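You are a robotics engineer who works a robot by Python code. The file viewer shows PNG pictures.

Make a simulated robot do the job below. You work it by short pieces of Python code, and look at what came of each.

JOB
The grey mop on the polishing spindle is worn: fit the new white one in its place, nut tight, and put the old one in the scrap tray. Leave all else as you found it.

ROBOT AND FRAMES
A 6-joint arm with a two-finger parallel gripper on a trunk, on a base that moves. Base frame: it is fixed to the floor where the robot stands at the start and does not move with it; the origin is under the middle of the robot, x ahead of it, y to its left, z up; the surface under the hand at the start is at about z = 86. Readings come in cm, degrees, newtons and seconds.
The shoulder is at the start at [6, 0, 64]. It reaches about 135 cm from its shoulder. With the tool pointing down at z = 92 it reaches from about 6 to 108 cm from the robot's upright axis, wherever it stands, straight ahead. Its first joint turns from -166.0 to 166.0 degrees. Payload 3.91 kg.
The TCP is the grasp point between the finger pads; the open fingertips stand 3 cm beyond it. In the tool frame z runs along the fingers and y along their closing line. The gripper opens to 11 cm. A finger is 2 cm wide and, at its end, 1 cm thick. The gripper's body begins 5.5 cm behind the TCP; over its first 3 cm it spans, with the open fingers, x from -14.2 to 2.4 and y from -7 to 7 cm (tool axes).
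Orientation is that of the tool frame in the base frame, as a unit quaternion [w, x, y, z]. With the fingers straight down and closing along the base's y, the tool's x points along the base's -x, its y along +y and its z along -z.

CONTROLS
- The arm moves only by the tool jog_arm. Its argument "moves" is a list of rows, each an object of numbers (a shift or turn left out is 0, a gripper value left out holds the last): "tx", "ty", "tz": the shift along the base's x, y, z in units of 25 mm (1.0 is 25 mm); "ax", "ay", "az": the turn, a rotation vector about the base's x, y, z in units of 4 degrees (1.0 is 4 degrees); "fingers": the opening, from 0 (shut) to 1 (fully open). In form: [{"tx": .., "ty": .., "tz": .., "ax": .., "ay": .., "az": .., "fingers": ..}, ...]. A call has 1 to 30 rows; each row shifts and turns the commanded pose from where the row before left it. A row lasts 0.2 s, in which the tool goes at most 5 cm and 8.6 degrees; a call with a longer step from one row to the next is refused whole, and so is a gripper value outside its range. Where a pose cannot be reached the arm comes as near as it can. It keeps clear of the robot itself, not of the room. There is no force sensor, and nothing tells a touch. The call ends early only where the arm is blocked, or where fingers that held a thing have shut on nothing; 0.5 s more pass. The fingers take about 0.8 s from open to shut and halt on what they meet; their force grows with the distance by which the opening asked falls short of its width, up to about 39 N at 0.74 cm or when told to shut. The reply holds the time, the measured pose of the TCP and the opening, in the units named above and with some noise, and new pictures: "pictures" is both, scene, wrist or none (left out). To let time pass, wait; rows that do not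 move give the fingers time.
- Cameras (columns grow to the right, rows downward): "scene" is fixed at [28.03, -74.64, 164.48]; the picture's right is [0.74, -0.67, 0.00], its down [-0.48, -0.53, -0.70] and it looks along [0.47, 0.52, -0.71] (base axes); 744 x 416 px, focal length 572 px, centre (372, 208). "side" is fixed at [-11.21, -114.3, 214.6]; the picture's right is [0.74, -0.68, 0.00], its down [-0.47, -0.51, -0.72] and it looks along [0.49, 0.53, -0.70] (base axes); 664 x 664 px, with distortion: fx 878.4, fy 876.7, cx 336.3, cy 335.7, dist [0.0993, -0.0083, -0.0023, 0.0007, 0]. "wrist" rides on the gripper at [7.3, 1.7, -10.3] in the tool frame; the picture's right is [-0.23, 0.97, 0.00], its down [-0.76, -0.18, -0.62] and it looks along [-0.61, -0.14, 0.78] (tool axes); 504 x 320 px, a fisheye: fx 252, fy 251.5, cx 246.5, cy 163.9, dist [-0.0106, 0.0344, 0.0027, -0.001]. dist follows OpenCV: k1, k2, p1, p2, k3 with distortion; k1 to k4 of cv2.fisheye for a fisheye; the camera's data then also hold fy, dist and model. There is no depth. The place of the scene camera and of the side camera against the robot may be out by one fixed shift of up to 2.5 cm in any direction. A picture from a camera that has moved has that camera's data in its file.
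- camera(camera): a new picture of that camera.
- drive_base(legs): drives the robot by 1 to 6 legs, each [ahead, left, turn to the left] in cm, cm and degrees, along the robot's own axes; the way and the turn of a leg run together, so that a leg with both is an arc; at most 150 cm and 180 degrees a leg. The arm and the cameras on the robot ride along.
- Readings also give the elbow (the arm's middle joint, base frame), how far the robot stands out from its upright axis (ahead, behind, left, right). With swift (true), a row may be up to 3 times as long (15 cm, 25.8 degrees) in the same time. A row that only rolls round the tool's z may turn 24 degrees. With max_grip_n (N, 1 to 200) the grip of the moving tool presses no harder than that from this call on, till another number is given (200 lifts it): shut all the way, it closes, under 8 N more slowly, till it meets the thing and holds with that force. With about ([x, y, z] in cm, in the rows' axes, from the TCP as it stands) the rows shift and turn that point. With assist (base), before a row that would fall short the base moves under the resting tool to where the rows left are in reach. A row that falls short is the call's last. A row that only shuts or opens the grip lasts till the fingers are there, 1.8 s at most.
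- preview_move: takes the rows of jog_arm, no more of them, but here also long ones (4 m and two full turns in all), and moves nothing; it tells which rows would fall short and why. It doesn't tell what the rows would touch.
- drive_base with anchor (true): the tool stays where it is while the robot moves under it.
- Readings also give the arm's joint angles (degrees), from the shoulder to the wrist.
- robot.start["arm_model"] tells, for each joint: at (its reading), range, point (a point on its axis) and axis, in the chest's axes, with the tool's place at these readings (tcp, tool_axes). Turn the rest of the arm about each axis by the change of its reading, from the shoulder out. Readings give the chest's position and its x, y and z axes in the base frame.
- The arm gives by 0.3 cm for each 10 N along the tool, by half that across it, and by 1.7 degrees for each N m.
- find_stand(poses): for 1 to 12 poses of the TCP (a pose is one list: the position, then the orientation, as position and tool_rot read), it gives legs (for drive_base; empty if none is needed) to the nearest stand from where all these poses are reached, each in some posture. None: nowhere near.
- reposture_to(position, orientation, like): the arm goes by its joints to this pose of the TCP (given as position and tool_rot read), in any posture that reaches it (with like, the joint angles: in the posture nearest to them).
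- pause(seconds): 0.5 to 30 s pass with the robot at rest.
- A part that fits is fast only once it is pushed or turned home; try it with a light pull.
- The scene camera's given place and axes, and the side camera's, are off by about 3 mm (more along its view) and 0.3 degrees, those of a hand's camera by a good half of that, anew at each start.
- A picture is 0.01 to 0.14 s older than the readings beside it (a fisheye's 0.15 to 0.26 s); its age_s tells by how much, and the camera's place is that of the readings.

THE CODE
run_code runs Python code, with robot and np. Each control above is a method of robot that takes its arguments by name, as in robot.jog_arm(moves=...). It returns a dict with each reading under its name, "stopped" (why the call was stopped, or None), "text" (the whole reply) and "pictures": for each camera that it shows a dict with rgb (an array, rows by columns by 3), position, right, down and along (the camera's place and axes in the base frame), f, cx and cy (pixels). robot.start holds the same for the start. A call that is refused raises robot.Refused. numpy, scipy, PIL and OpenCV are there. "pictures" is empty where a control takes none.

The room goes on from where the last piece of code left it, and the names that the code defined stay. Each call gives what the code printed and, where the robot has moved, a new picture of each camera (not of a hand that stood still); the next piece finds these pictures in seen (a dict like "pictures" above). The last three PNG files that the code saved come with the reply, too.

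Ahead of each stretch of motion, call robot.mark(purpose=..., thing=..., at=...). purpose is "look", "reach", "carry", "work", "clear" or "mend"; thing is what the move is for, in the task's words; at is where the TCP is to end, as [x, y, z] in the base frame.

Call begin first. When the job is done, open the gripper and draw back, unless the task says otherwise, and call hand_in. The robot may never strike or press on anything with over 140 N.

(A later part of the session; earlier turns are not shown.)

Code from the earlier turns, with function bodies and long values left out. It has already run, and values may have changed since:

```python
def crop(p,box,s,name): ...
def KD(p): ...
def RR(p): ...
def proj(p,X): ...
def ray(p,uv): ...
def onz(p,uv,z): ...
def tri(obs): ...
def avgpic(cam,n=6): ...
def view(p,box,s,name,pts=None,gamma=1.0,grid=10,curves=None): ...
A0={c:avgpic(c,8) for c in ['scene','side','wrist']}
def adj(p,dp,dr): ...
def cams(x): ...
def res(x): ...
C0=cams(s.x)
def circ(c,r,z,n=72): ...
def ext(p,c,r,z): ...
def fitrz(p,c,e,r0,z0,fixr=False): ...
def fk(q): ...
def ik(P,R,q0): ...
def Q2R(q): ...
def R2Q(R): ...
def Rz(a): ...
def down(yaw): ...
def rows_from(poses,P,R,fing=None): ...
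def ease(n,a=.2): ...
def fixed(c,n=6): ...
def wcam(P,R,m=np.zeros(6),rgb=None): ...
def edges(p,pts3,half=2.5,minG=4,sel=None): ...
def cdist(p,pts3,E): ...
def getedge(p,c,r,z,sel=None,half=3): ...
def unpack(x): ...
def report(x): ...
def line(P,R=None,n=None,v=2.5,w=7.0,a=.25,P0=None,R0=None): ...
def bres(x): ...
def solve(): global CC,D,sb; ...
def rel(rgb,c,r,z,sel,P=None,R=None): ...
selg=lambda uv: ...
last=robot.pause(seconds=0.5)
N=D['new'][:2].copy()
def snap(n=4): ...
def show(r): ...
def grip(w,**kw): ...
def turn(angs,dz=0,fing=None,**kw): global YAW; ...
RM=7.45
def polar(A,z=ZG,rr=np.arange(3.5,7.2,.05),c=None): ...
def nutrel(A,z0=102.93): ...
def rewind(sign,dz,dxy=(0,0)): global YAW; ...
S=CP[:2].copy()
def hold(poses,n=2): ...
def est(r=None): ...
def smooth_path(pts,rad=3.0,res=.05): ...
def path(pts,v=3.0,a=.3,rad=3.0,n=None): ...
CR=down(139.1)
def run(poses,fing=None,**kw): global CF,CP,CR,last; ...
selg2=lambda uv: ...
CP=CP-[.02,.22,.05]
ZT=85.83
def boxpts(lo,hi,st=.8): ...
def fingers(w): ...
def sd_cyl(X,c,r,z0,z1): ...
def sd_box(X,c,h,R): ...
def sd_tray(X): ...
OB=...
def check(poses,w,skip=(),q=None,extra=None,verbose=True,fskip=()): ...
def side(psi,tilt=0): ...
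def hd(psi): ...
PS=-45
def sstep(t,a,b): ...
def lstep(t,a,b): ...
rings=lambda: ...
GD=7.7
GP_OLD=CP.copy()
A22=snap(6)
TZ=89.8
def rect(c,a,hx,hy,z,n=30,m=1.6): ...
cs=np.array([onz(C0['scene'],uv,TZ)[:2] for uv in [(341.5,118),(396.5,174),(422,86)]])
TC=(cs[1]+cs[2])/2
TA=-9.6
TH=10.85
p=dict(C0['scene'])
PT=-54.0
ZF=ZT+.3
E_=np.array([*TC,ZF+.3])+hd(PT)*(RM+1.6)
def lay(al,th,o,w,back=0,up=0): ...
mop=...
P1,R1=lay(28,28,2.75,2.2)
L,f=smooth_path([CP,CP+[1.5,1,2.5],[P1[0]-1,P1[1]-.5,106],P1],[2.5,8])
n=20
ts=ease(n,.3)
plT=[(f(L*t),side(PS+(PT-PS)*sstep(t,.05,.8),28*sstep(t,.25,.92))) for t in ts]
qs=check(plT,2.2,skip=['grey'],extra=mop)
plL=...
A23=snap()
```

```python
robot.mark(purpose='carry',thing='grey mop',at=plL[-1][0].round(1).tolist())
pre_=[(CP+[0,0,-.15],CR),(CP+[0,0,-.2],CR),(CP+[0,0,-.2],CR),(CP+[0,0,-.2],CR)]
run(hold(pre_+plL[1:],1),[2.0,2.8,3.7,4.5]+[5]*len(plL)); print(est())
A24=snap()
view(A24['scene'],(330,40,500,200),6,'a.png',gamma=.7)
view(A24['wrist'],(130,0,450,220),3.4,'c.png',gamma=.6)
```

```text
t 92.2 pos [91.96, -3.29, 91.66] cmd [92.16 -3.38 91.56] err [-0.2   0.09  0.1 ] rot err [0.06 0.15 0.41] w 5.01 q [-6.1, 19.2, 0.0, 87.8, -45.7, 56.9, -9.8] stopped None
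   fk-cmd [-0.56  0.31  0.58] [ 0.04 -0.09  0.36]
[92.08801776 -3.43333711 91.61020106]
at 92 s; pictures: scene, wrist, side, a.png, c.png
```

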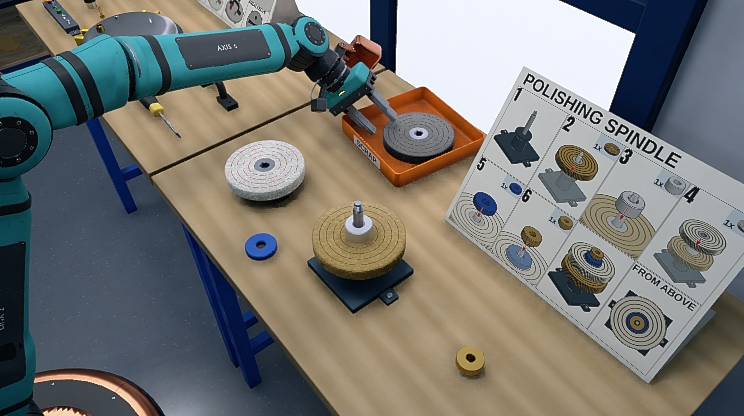

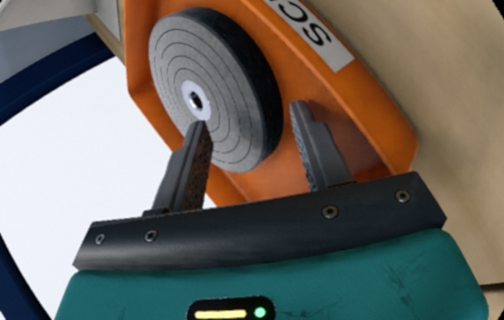

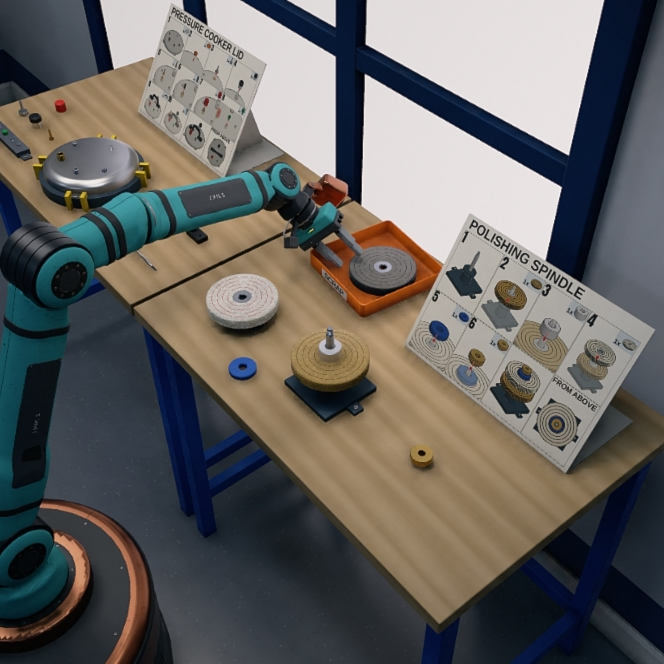

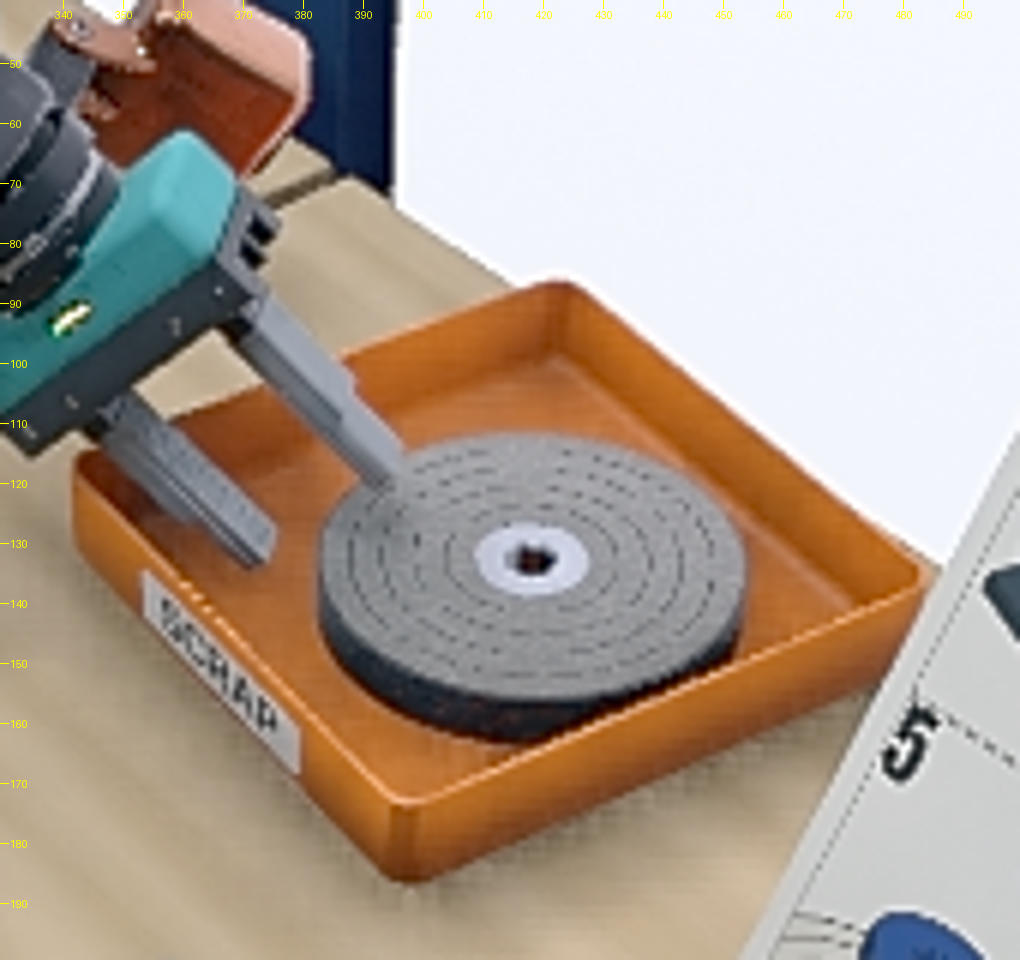

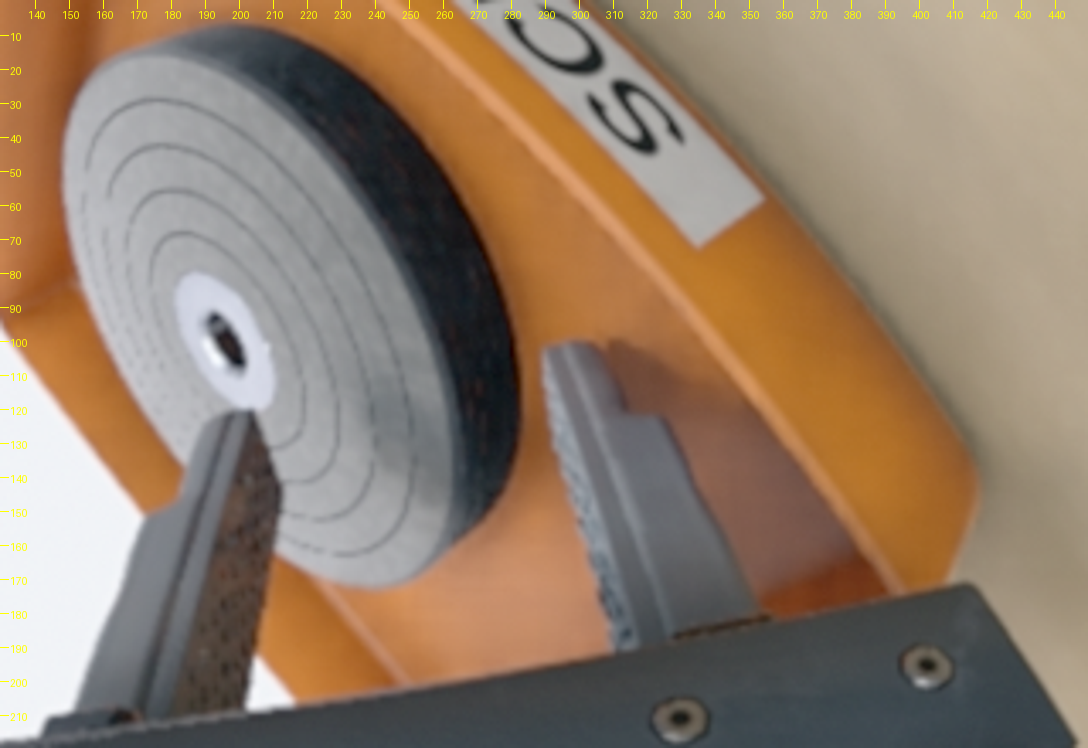

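```python
OLD=onz(C0['scene'],(417.7,132.7),ZF+2.2)[:2]; print(OLD)
OB['grey']=lambda X:sd_cyl(X,OLD,7.5,ZF,ZF+2.2)
PNW=-30.0; TN=9.0
def newgrip(rs,th=TN):
    R=side(PNW,th); M=R.as_matrix(); piv=np.array([*N,88.72])+hd(PNW)*rs
    return piv-(rs+GD)*M[:,2]-1.1*M[:,1],R
gN,RN=newgrip(2.0); preN=gN-hd(PNW)*4.8+[0,0,.8]; print(gN,preN)
L,f=smooth_path([CP,CP+[-3,1.5,8],[preN[0]-.5,preN[1]+.2,99],preN],[5,5.5]); n=20; ts=ease(n,.3)
plN=[(f(L*t),side(PT+(PNW-PT)*sstep(t,.1,.9),46+(TN-46)*sstep(t,.12,.92))) for t in ts]
fw=list(np.linspace(5,5.8,n))
qs=check(plN,fw)
qs2=check(line(gN,RN,n=4,P0=preN,R0=RN),5.8,q=qs[-1])
print(robot.preview_move(moves=rows_from(plN+[(gN,RN)],CP,CR))['text'])
```

```text
[ 97.54388931 -10.73411272]
[60.41481045  3.53411016 91.32387149] [56.25788852  5.93411016 92.12387149]
n 20 near {('body', 'tray'): (2.1, 0), ('fing', 'table'): (1.4, 0), ('fing', 'grey'): (1.42, 0), ('fing', 'tray'): (1.1, 0), ('fing', 'new'): (2.2, 19), ('acc', 'tools'): (2.12, 19), ('body', 'table'): (1.62, 19)}
  q end [ -27.  -16.    0.  140. -102.   58.   34.] min [ -27.  -18.    0.   86. -102.   50.  -13.] max [ -6.  19.   0. 140. -44.  61.  34.] max step [2. 4. 0. 6. 8. 3. 6.]
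n 4 near {('body', 'table'): (0.82, 3), ('acc', 'tools'): (2.12, 1), ('fing', 'table'): (1.07, 3), ('fing', 'new'): (0.31, 1), ('fing', 'stand'): (0.4, 3)}
  q end [ -21.  -13.    0.  138. -107.   53.   38.] min [ -26.  -16.    0.  138. -107.   53.   35.] max [ -21.  -13.    0.  139. -102.   57.   38.] max step [2. 1. 0. 1. 2. 1. 1.]
every row is in reach
at 92 s; pictures: scene, wrist, side
```

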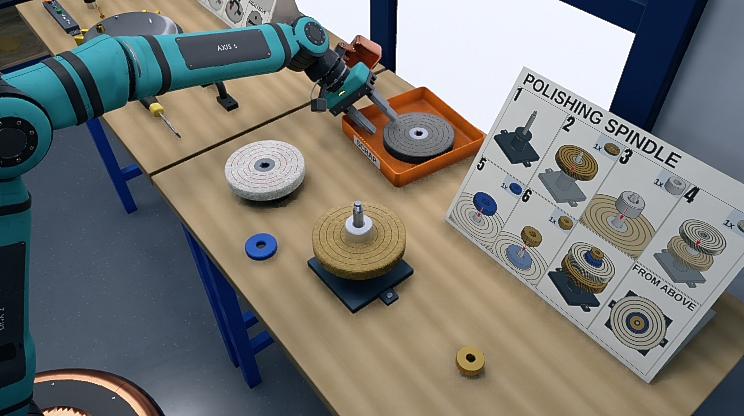

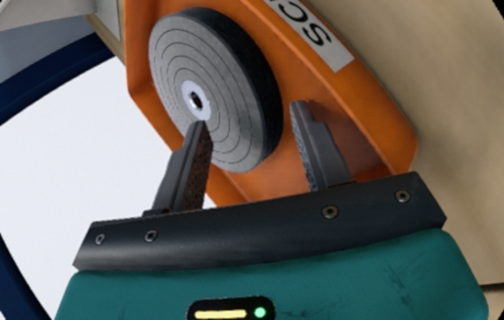

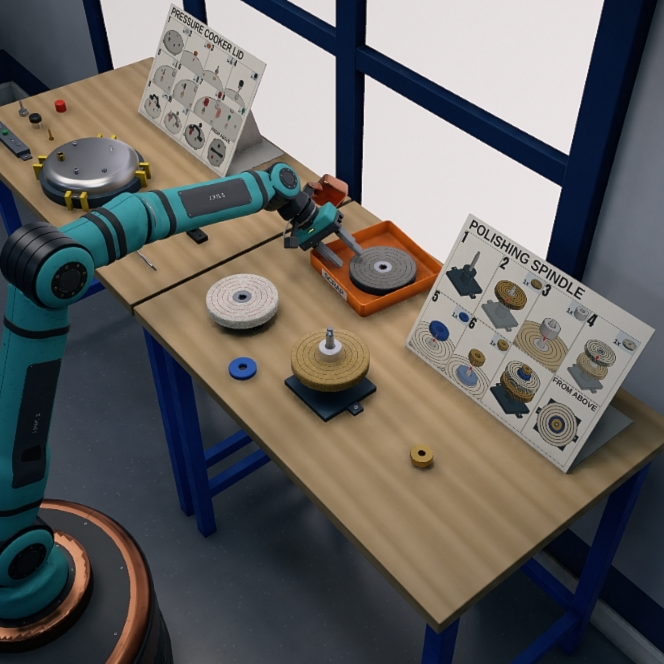

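```python
robot.mark(purpose='reach',thing='new white mop',at=gN.round(1).tolist())
run(hold(plN,3),fw+fw[-1:]*3); print(est())
A25=snap()
view(A25['wrist'],(170,0,410,200),5,'a.png',gamma=.55,pts=np.vstack([circ(N,RM,z) for z in (88.72,90.92)]+[circ(N,2,88.72,36),circ(N,3.5,ZT,36)]))
view(A25['scene'],(120,70,320,230),5.5,'b.png',gamma=.6)
view(A25['side'],(80,210,290,370),5.5,'c.png',gamma=.6)
```

```text
t 96.9 pos [56.16, 6.17, 92.35] cmd [56.26  5.93 92.12] err [-0.1   0.24  0.23] rot err [ 0.2   0.27 -0.18] w 5.62 q [-26.6, -15.8, 0.0, 139.5, -101.4, 57.4, 34.4] stopped None
   fk-cmd [-0.19  0.33  0.37] [ 0.22  0.14 -0.2 ]
[56.42116802  5.96939796 92.13249317]
at 97 s; pictures: scene, wrist, side, a.png, b.png, c.png
```

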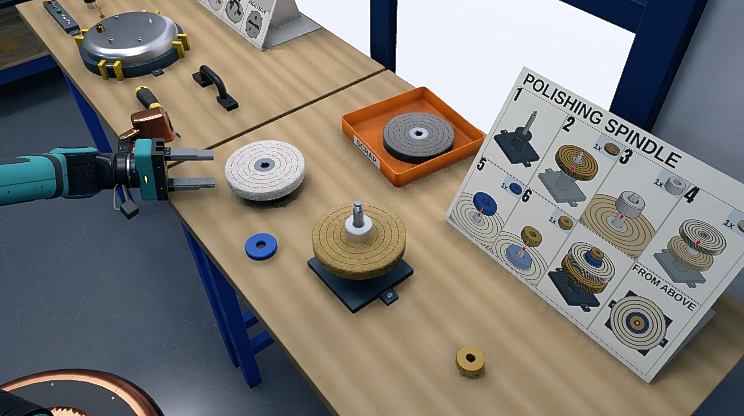

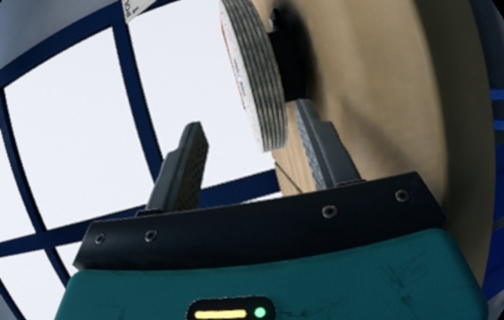

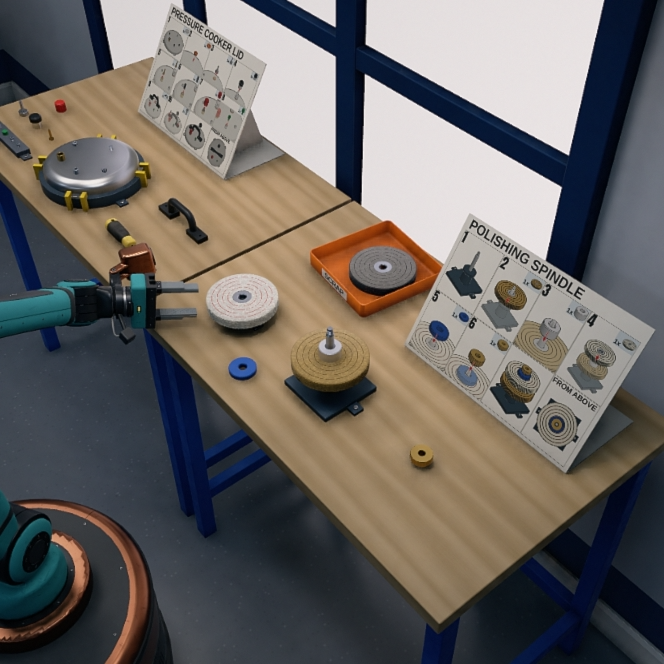

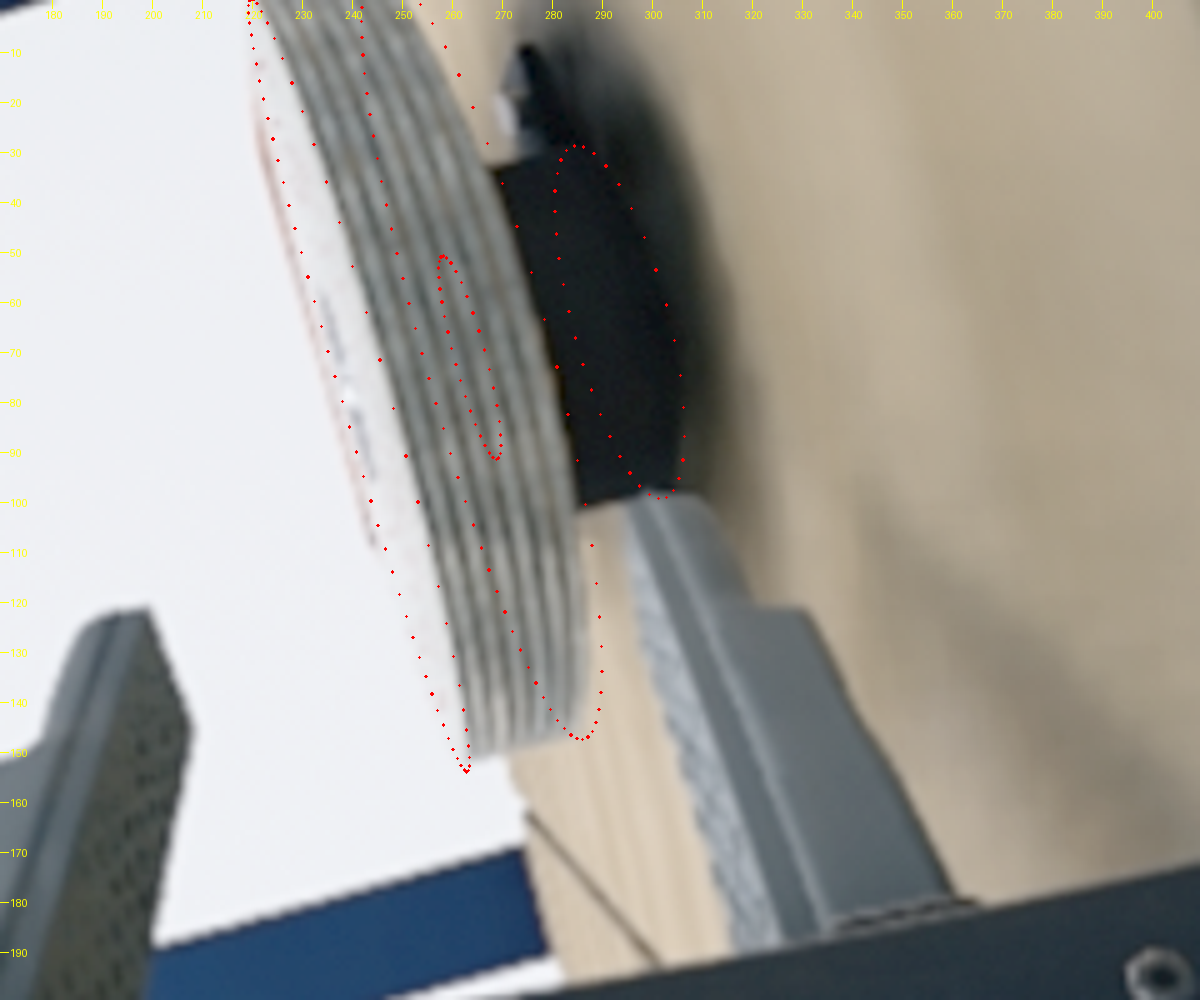

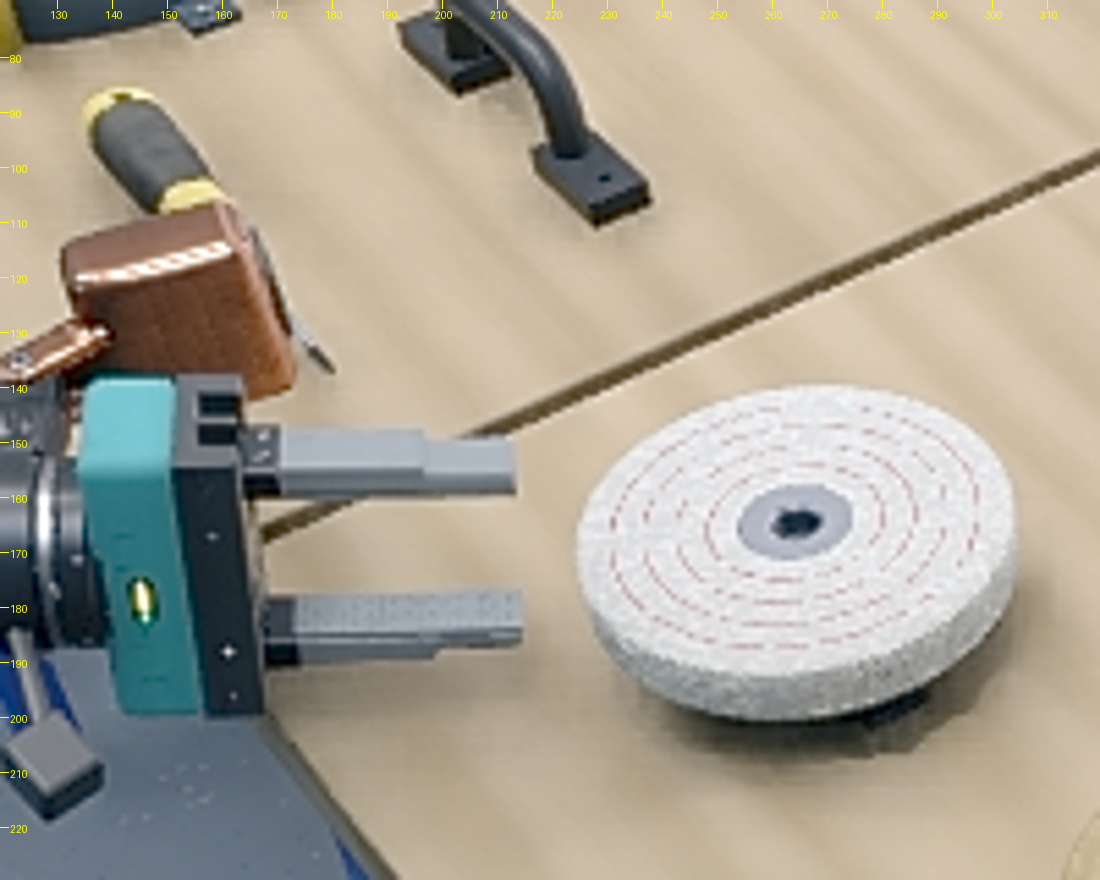

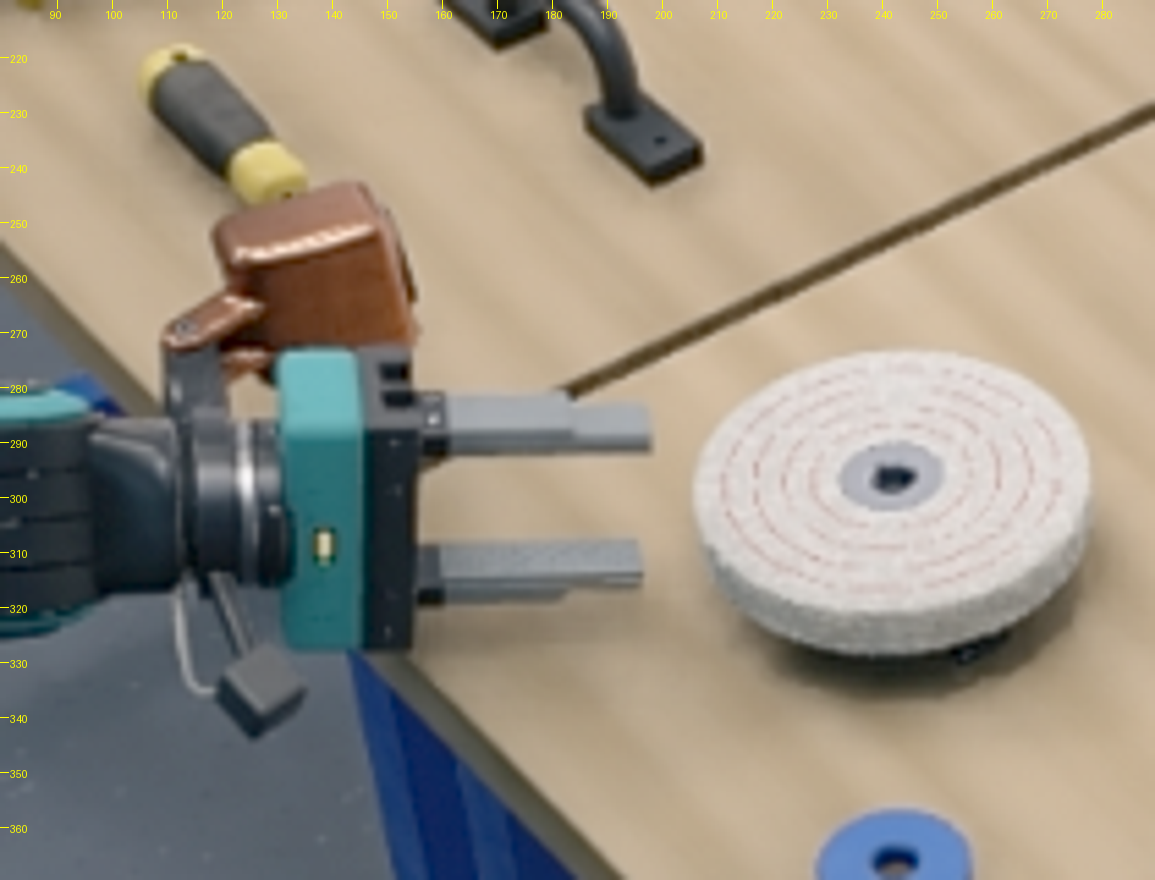

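```python
TN=7.5; gN,RN=newgrip(3.5,TN); gN=gN+[0,0,.06]; print(gN)
OB['stand']=lambda X:sd_cyl(X,N,3.55,ZT,88.7)
pl=line(gN,RN,n=7); ts=ease(7,.25)
pl=[(np.array([p[0],p[1],CP[2]+(gN[2]-CP[2])*min(1,t*1.6)]),r) for (p,r),t in zip(pl,ts)]
check(pl,6.0)
run(hold(pl,2),6.0); print(est())
A26=snap(2)
view(A26['wrist'],(170,0,410,210),4.5,'a.png',gamma=.55)
view(A26['scene'],(140,100,320,230),5.5,'b.png',gamma=.6)
```

```text
[60.36968651  3.56016249 91.3324827 ]
n 7 near {('body', 'table'): (0.67, 6), ('acc', 'tools'): (2.12, 0), ('fing', 'table'): (0.98, 6), ('fing', 'new'): (0.41, 6), ('fing', 'stand'): (1.33, 6)}
  q end [ -21.  -12.    0.  138. -109.   55.   39.] min [ -26.  -16.    0.  138. -109.   55.   35.] max [ -21.  -12.    0.  140. -102.   57.   39.] max step [1. 1. 0. 0. 1. 1. 1.]
t 98.8 pos [60.25, 3.79, 91.56] cmd [60.37  3.56 91.33] err [-0.12  0.23  0.23] rot err [-0.06  0.24 -0.21] w 6.02 q [-20.9, -12.0, 0.0, 138.2, -108.6, 54.5, 39.4] stopped None
   fk-cmd [-0.27  0.3   0.29] [ 0.01  0.19 -0.21]
[60.48231355  3.57533561 91.3007821 ]
at 99 s; pictures: scene, wrist, side, a.png, b.png
```

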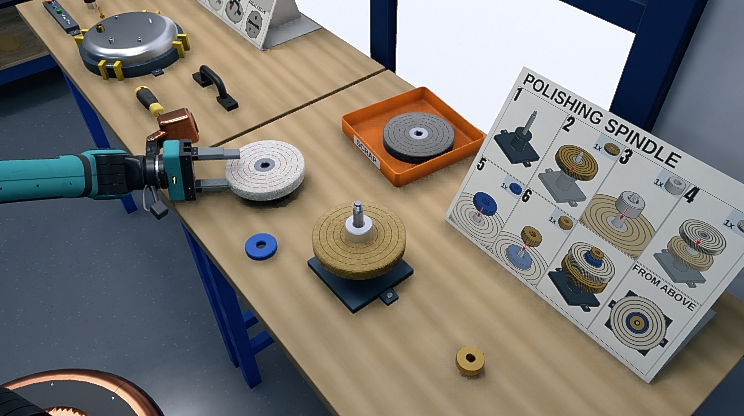

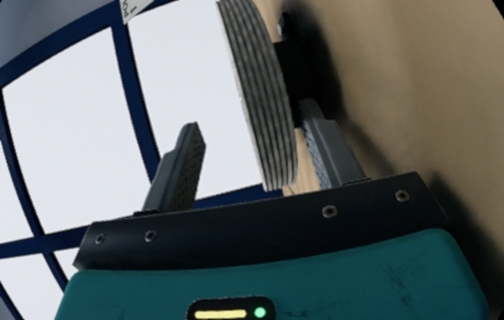

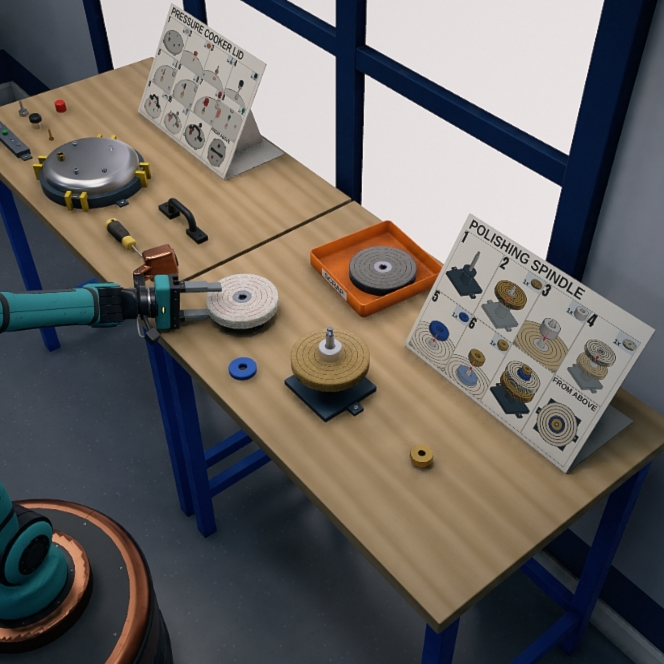

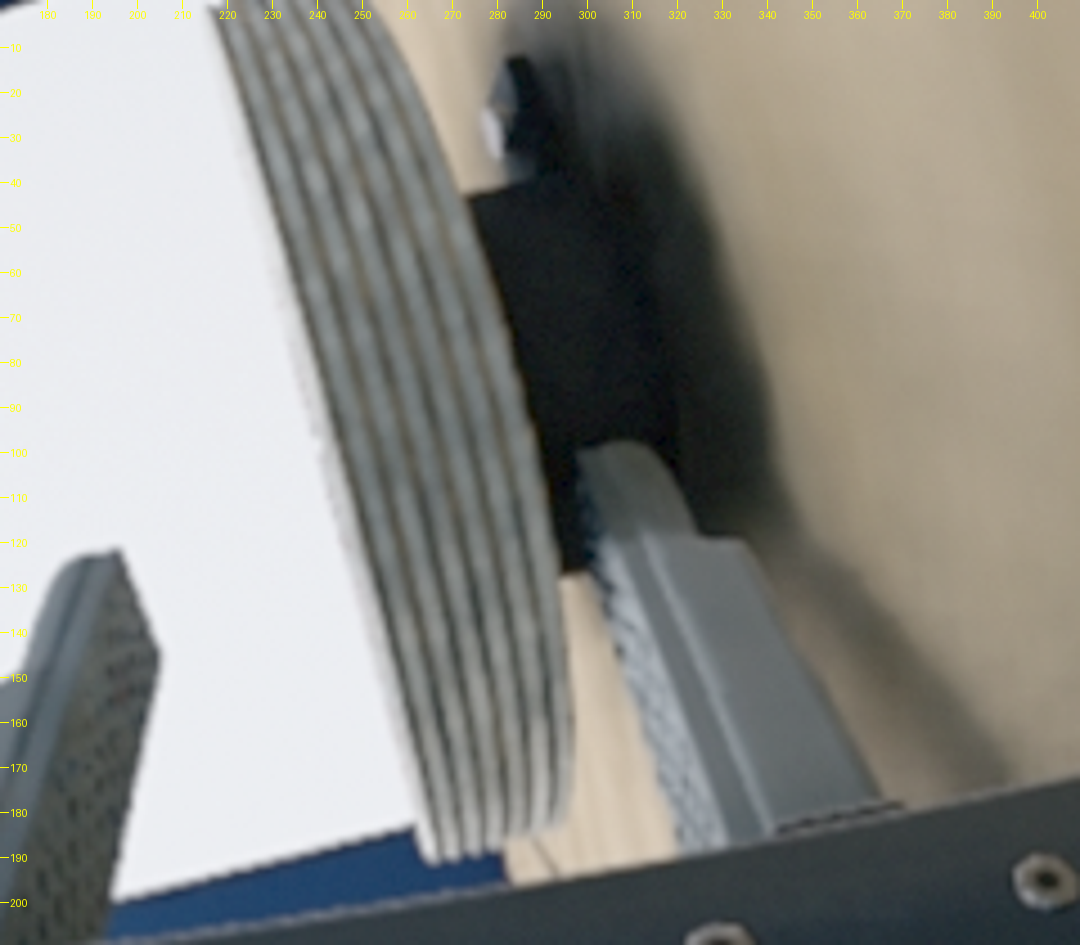

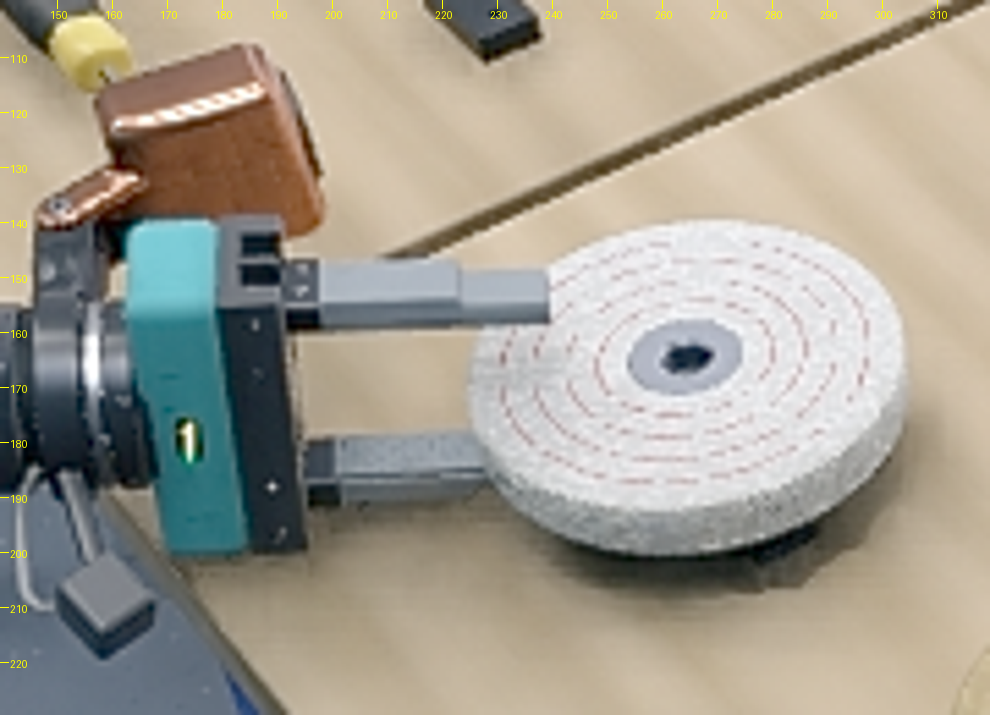

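```python
grip(0,max_grip_n=7); print(est())
A27=snap(2)
if last['width']<2.5:
    grip(0,max_grip_n=200); print(est())
A28=snap(3)
view(A27['wrist'],(170,0,410,210),4.5,'a.png',gamma=.55)
view(A28['wrist'],(170,0,410,210),4.5,'b.png',gamma=.55)
view(A28['scene'],(140,100,320,230),5.5,'c.png',gamma=.6)
```

```text
t 102.8 pos [60.25, 3.75, 91.5] cmd [60.37  3.56 91.33] err [-0.12  0.19  0.17] rot err [-0.14  0.38 -0.2 ] w 2.2 q [-20.9, -12.0, 0.0, 138.1, -108.5, 54.6, 39.1] stopped None
   fk-cmd [-0.24  0.28  0.39] [-0.18  0.23 -0.31]
[60.49618821  3.54513222 91.32293908]
t 103.6 pos [60.18, 3.78, 91.48] cmd [60.37  3.56 91.33] err [-0.19  0.22  0.15] rot err [-0.25 -0.07 -0.07] w 2.15 q [-20.9, -12.0, 0.0, 138.4, -109.3, 54.8, 39.9] stopped None
   fk-cmd [-0.32  0.29  0.3 ] [-0.28 -0.22 -0.09]
[60.42094817  3.56433455 91.26861748]
at 104 s; pictures: scene, wrist, side, a.png, b.png, c.png
```

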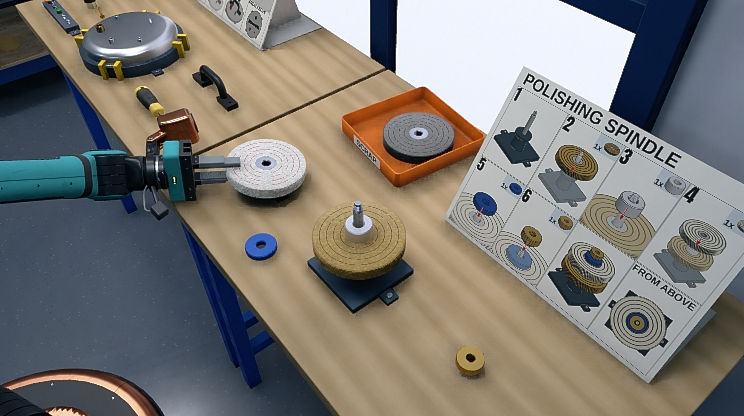

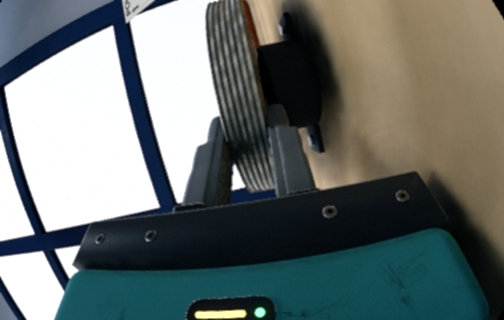

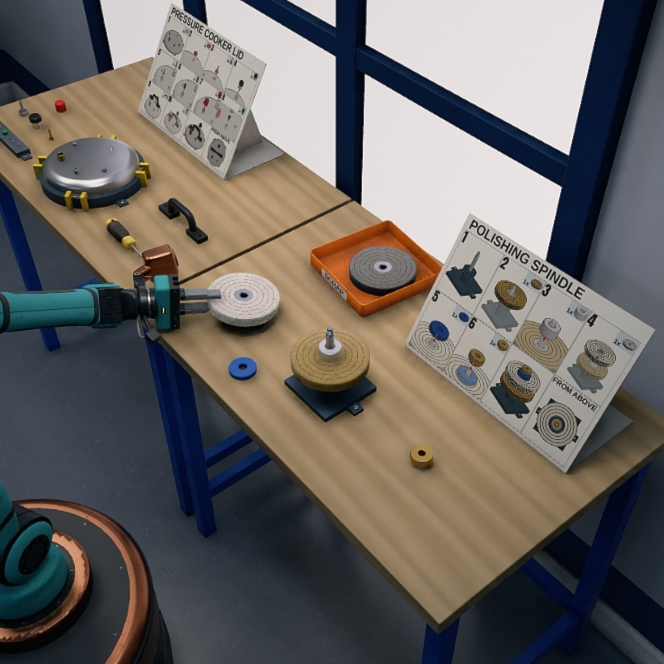

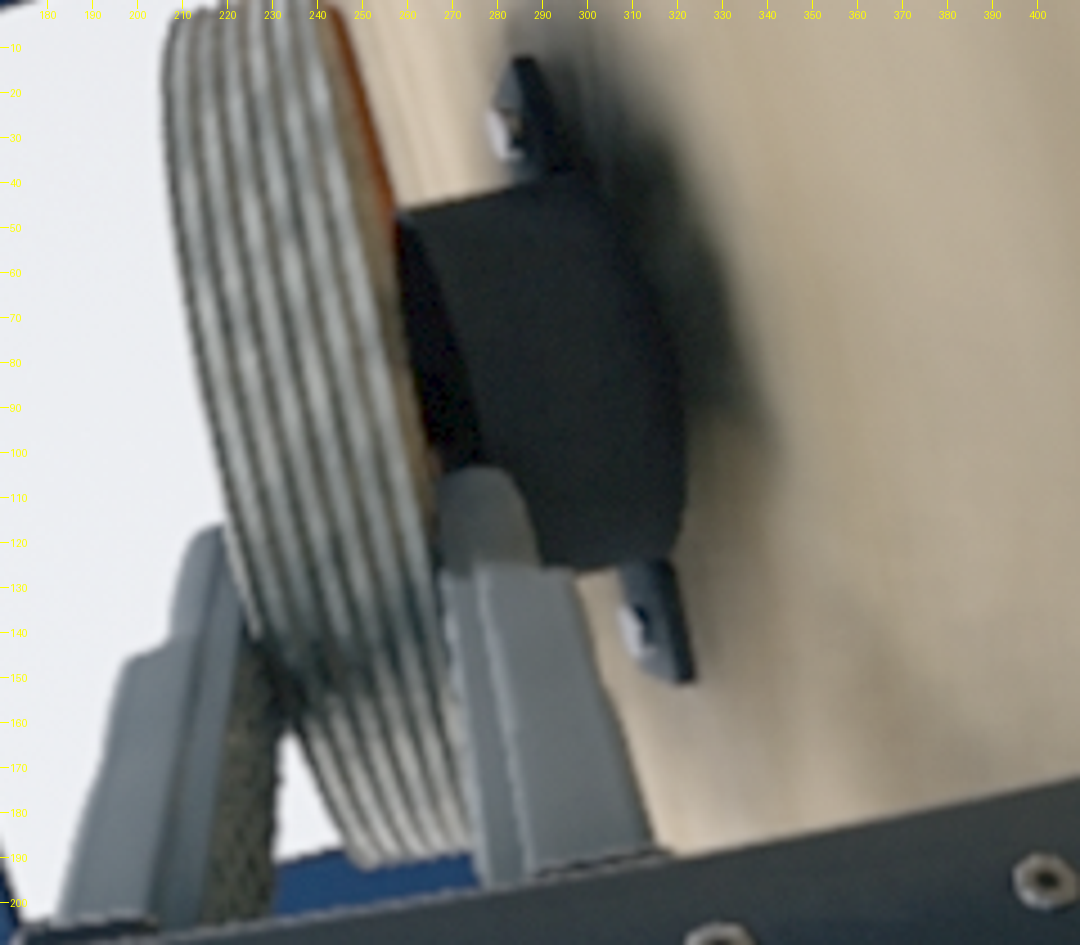

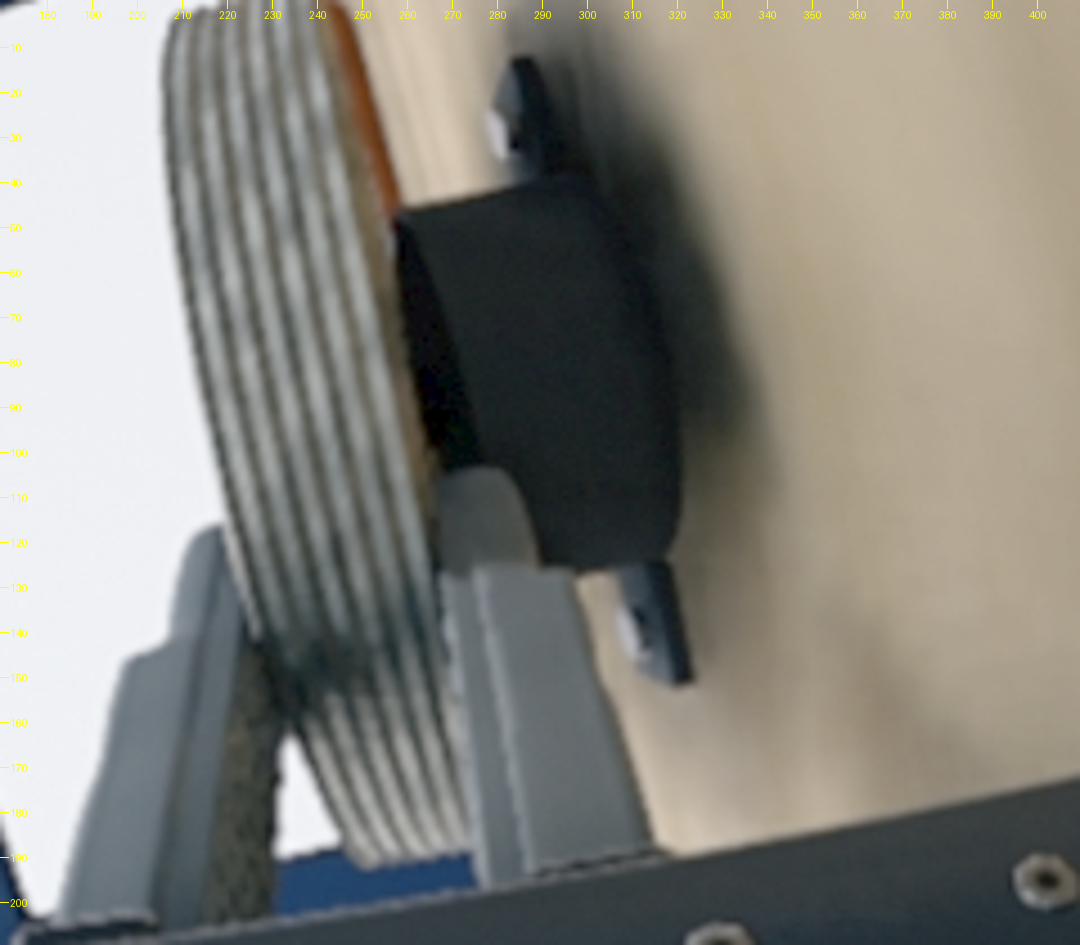

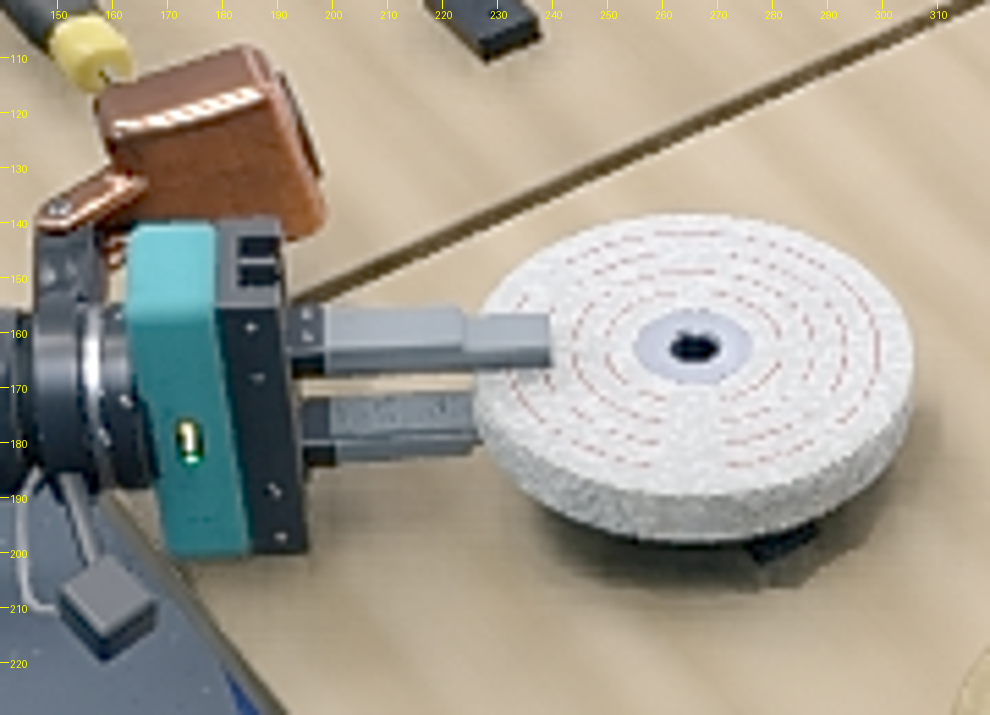

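```python
RS=side(PS,0); gS=GP_OLD-RS.apply([-.15,0,-.06]); print(gS)
robot.mark(purpose='carry',thing='new white mop',at=gS.round(1).tolist())
L,f=smooth_path([CP,[CP[0],CP[1],107],[gS[0],gS[1],107.3],gS+[0,0,5.6]],[9,3]); n=20; ts=ease(n,.33)
plS=[(f(L*t),side(PNW+(PS-PNW)*sstep(t,.15,.9),TN*(1-sstep(t,.05,.4)))) for t in ts]
check(plS,2.2,skip=['new'],extra=mop)
run(hold(plS,3)); print(est())
A29=snap(6)
view(A29['wrist'],(150,0,390,220),4.5,'a.png',gamma=.6,pts=np.vstack([circ(S,.6,102,24),circ(S,.78,100.3,24),circ(S,2,97.4,36)]))
view(A29['scene'],(260,130,420,290),6,'b.png',gamma=.6,pts=circ(S,RM,99.6+5.6))
```

```text
[ 60.57163817 -22.84377021  98.52      ]
n 20 near {('body', 'table'): (0.9, 0), ('acc', 'tools'): (2.12, 0), ('fing', 'stand'): (1.27, 0), ('held', 'stand'): (0.38, 0), ('held', 'spindle'): (1.2, 19)}
  q end [  12.  -16.    0.  129. -121.   40.   39.] min [ -21.  -19.    0.  127. -121.   39.   25.] max [  12.  -12.    0.  138. -105.   55.   39.] max step [4. 1. 0. 2. 3. 2. 3.]
t 108.3 pos [60.43, -22.65, 104.16] cmd [ 60.57 -22.84 104.12] err [-0.14  0.19  0.04] rot err [ 0.24  0.27 -0.07] w 2.15 q [11.7, -15.5, 0.0, 129.4, -121.3, 40.0, 38.9] stopped None
   fk-cmd [-0.37  0.27  0.19] [ 0.4   0.01 -0.01]
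[ 60.62122785 -22.86106342 103.94584352]
at 108 s; pictures: scene, wrist, side, a.png, b.png
```

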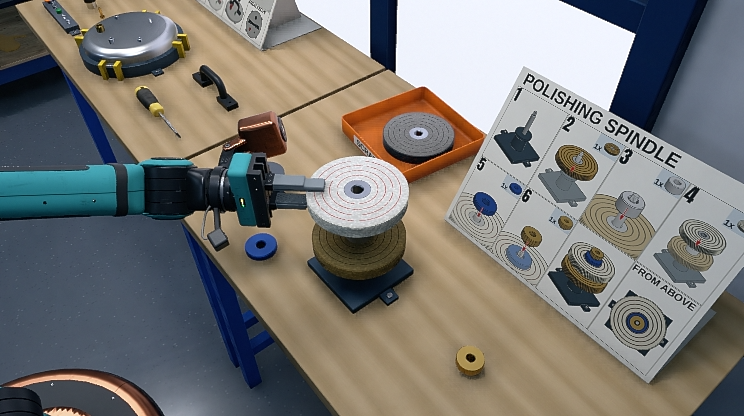

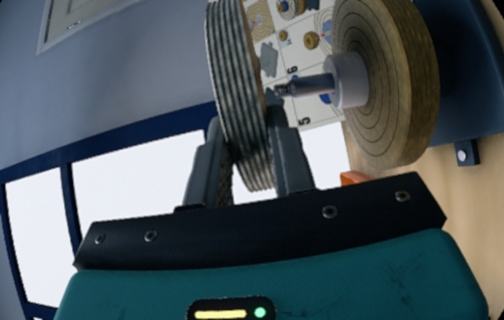

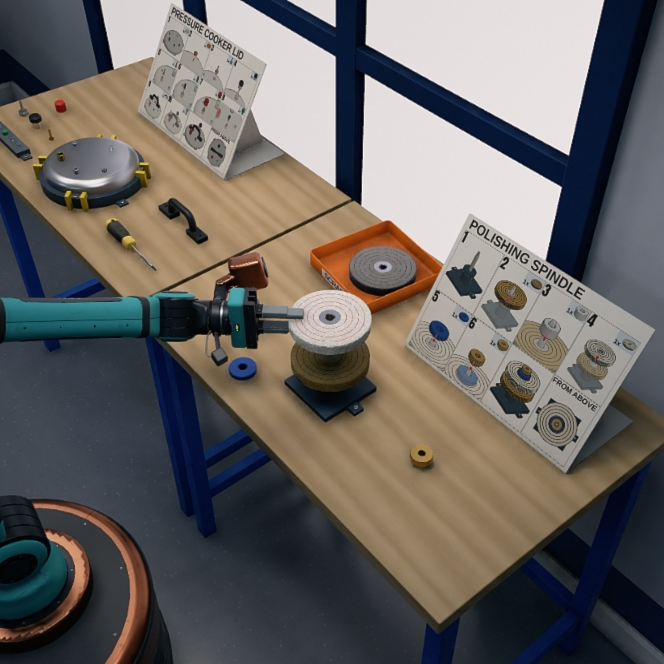

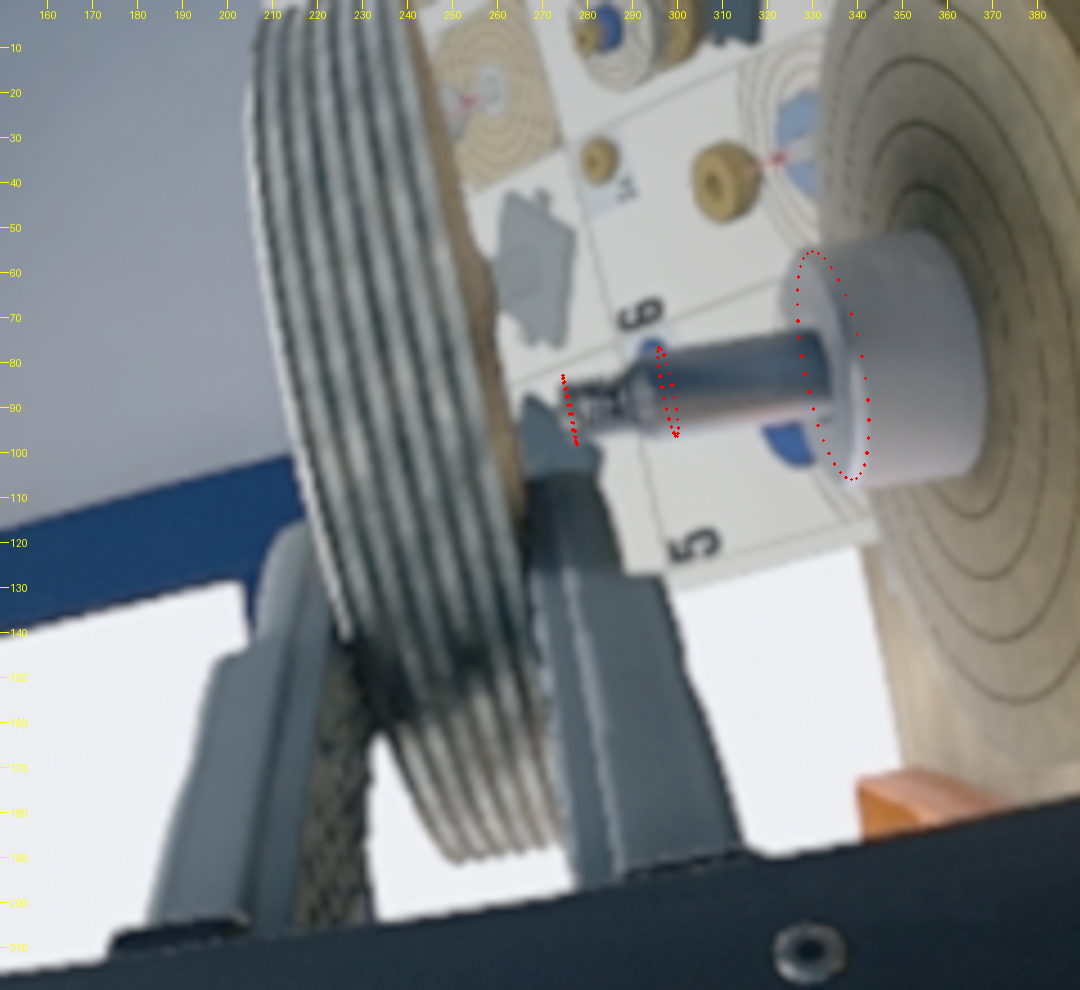

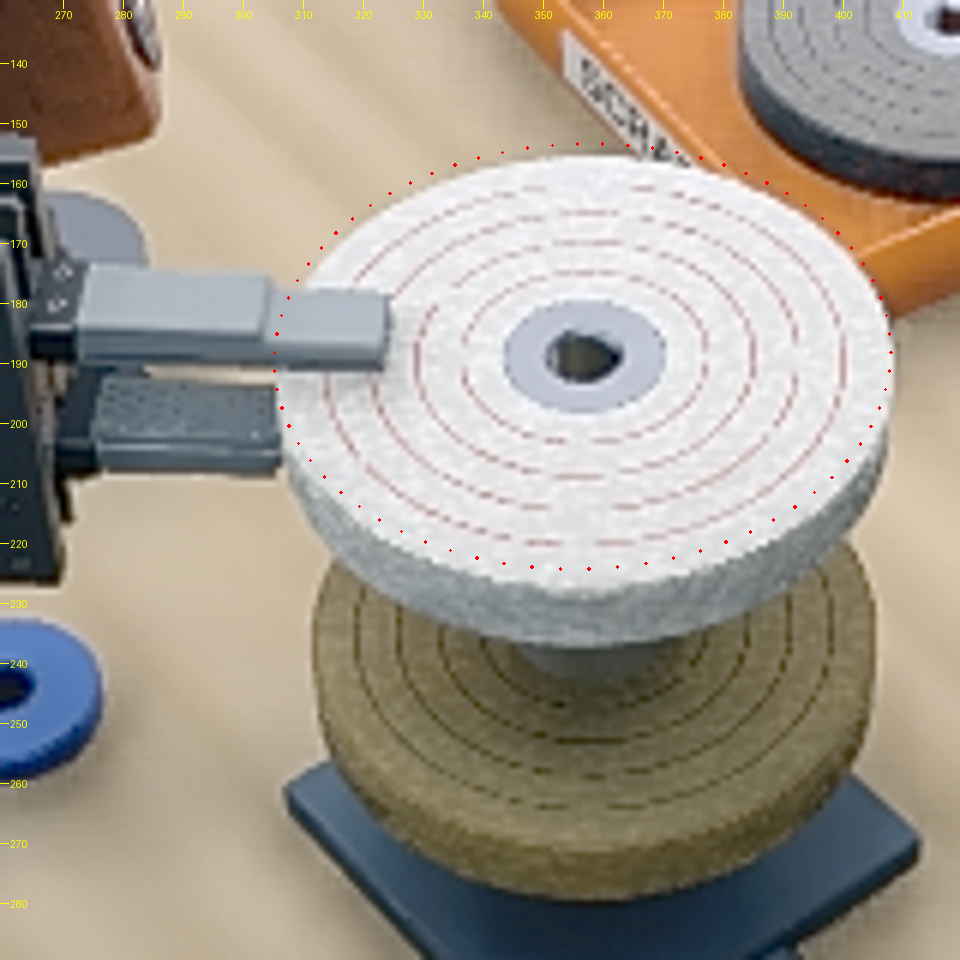

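```python
gS=gS+RS.apply([-.11,0,0])
pl=[(gS+[0,0,d],RS) for d in (5.4,5.0,4.5,4.0,3.5,3.0,2.6)]
run(pl); e=est(); print(e,e-CP)
A30=snap(2)
if e[2]-CP[2]<.15:
    run(hold([(gS+[0,0,d],RS) for d in (2.3,1.8,1.3,.8,.4,.1,-.08)],2)); print(est(),est()-CP)
A31=snap(4)
view(A30['wrist'],(130,0,370,220),4,'a.png',gamma=.6)
view(A31['wrist'],(130,0,370,220),4,'b.png',gamma=.6)
view(A31['scene'],(260,160,420,290),6,'c.png',gamma=.6)
```

```text
t 110.1 pos [60.45, -22.69, 101.26] cmd [ 60.65 -22.77 101.12] err [-0.2   0.08  0.14] rot err [ 0.11 -0.04  0.33] w 2.15 q [11.7, -14.2, 0.0, 131.7, -125.4, 41.9, 43.9] stopped None
   fk-cmd [-0.27  0.26  0.3 ] [ 0.17 -0.12  0.32]
[ 60.72130932 -22.84879862 101.05184975] [ 0.0718894  -0.08281016 -0.06815025]
t 112.0 pos [60.45, -22.56, 98.78] cmd [ 60.65 -22.77  98.44] err [-0.2   0.21  0.34] rot err [ 0.02 -0.26  0.18] w 2.15 q [11.6, -13.0, 0.0, 133.8, -128.3, 44.2, 47.7] stopped None
   fk-cmd [-0.35  0.32  0.39] [-0.1  -0.22  0.24]
[ 60.68155263 -22.75294714  98.51676203] [0.03213271 0.01304132 0.07676203]
at 112 s; pictures: scene, wrist, side, a.png, b.png, c.png
```

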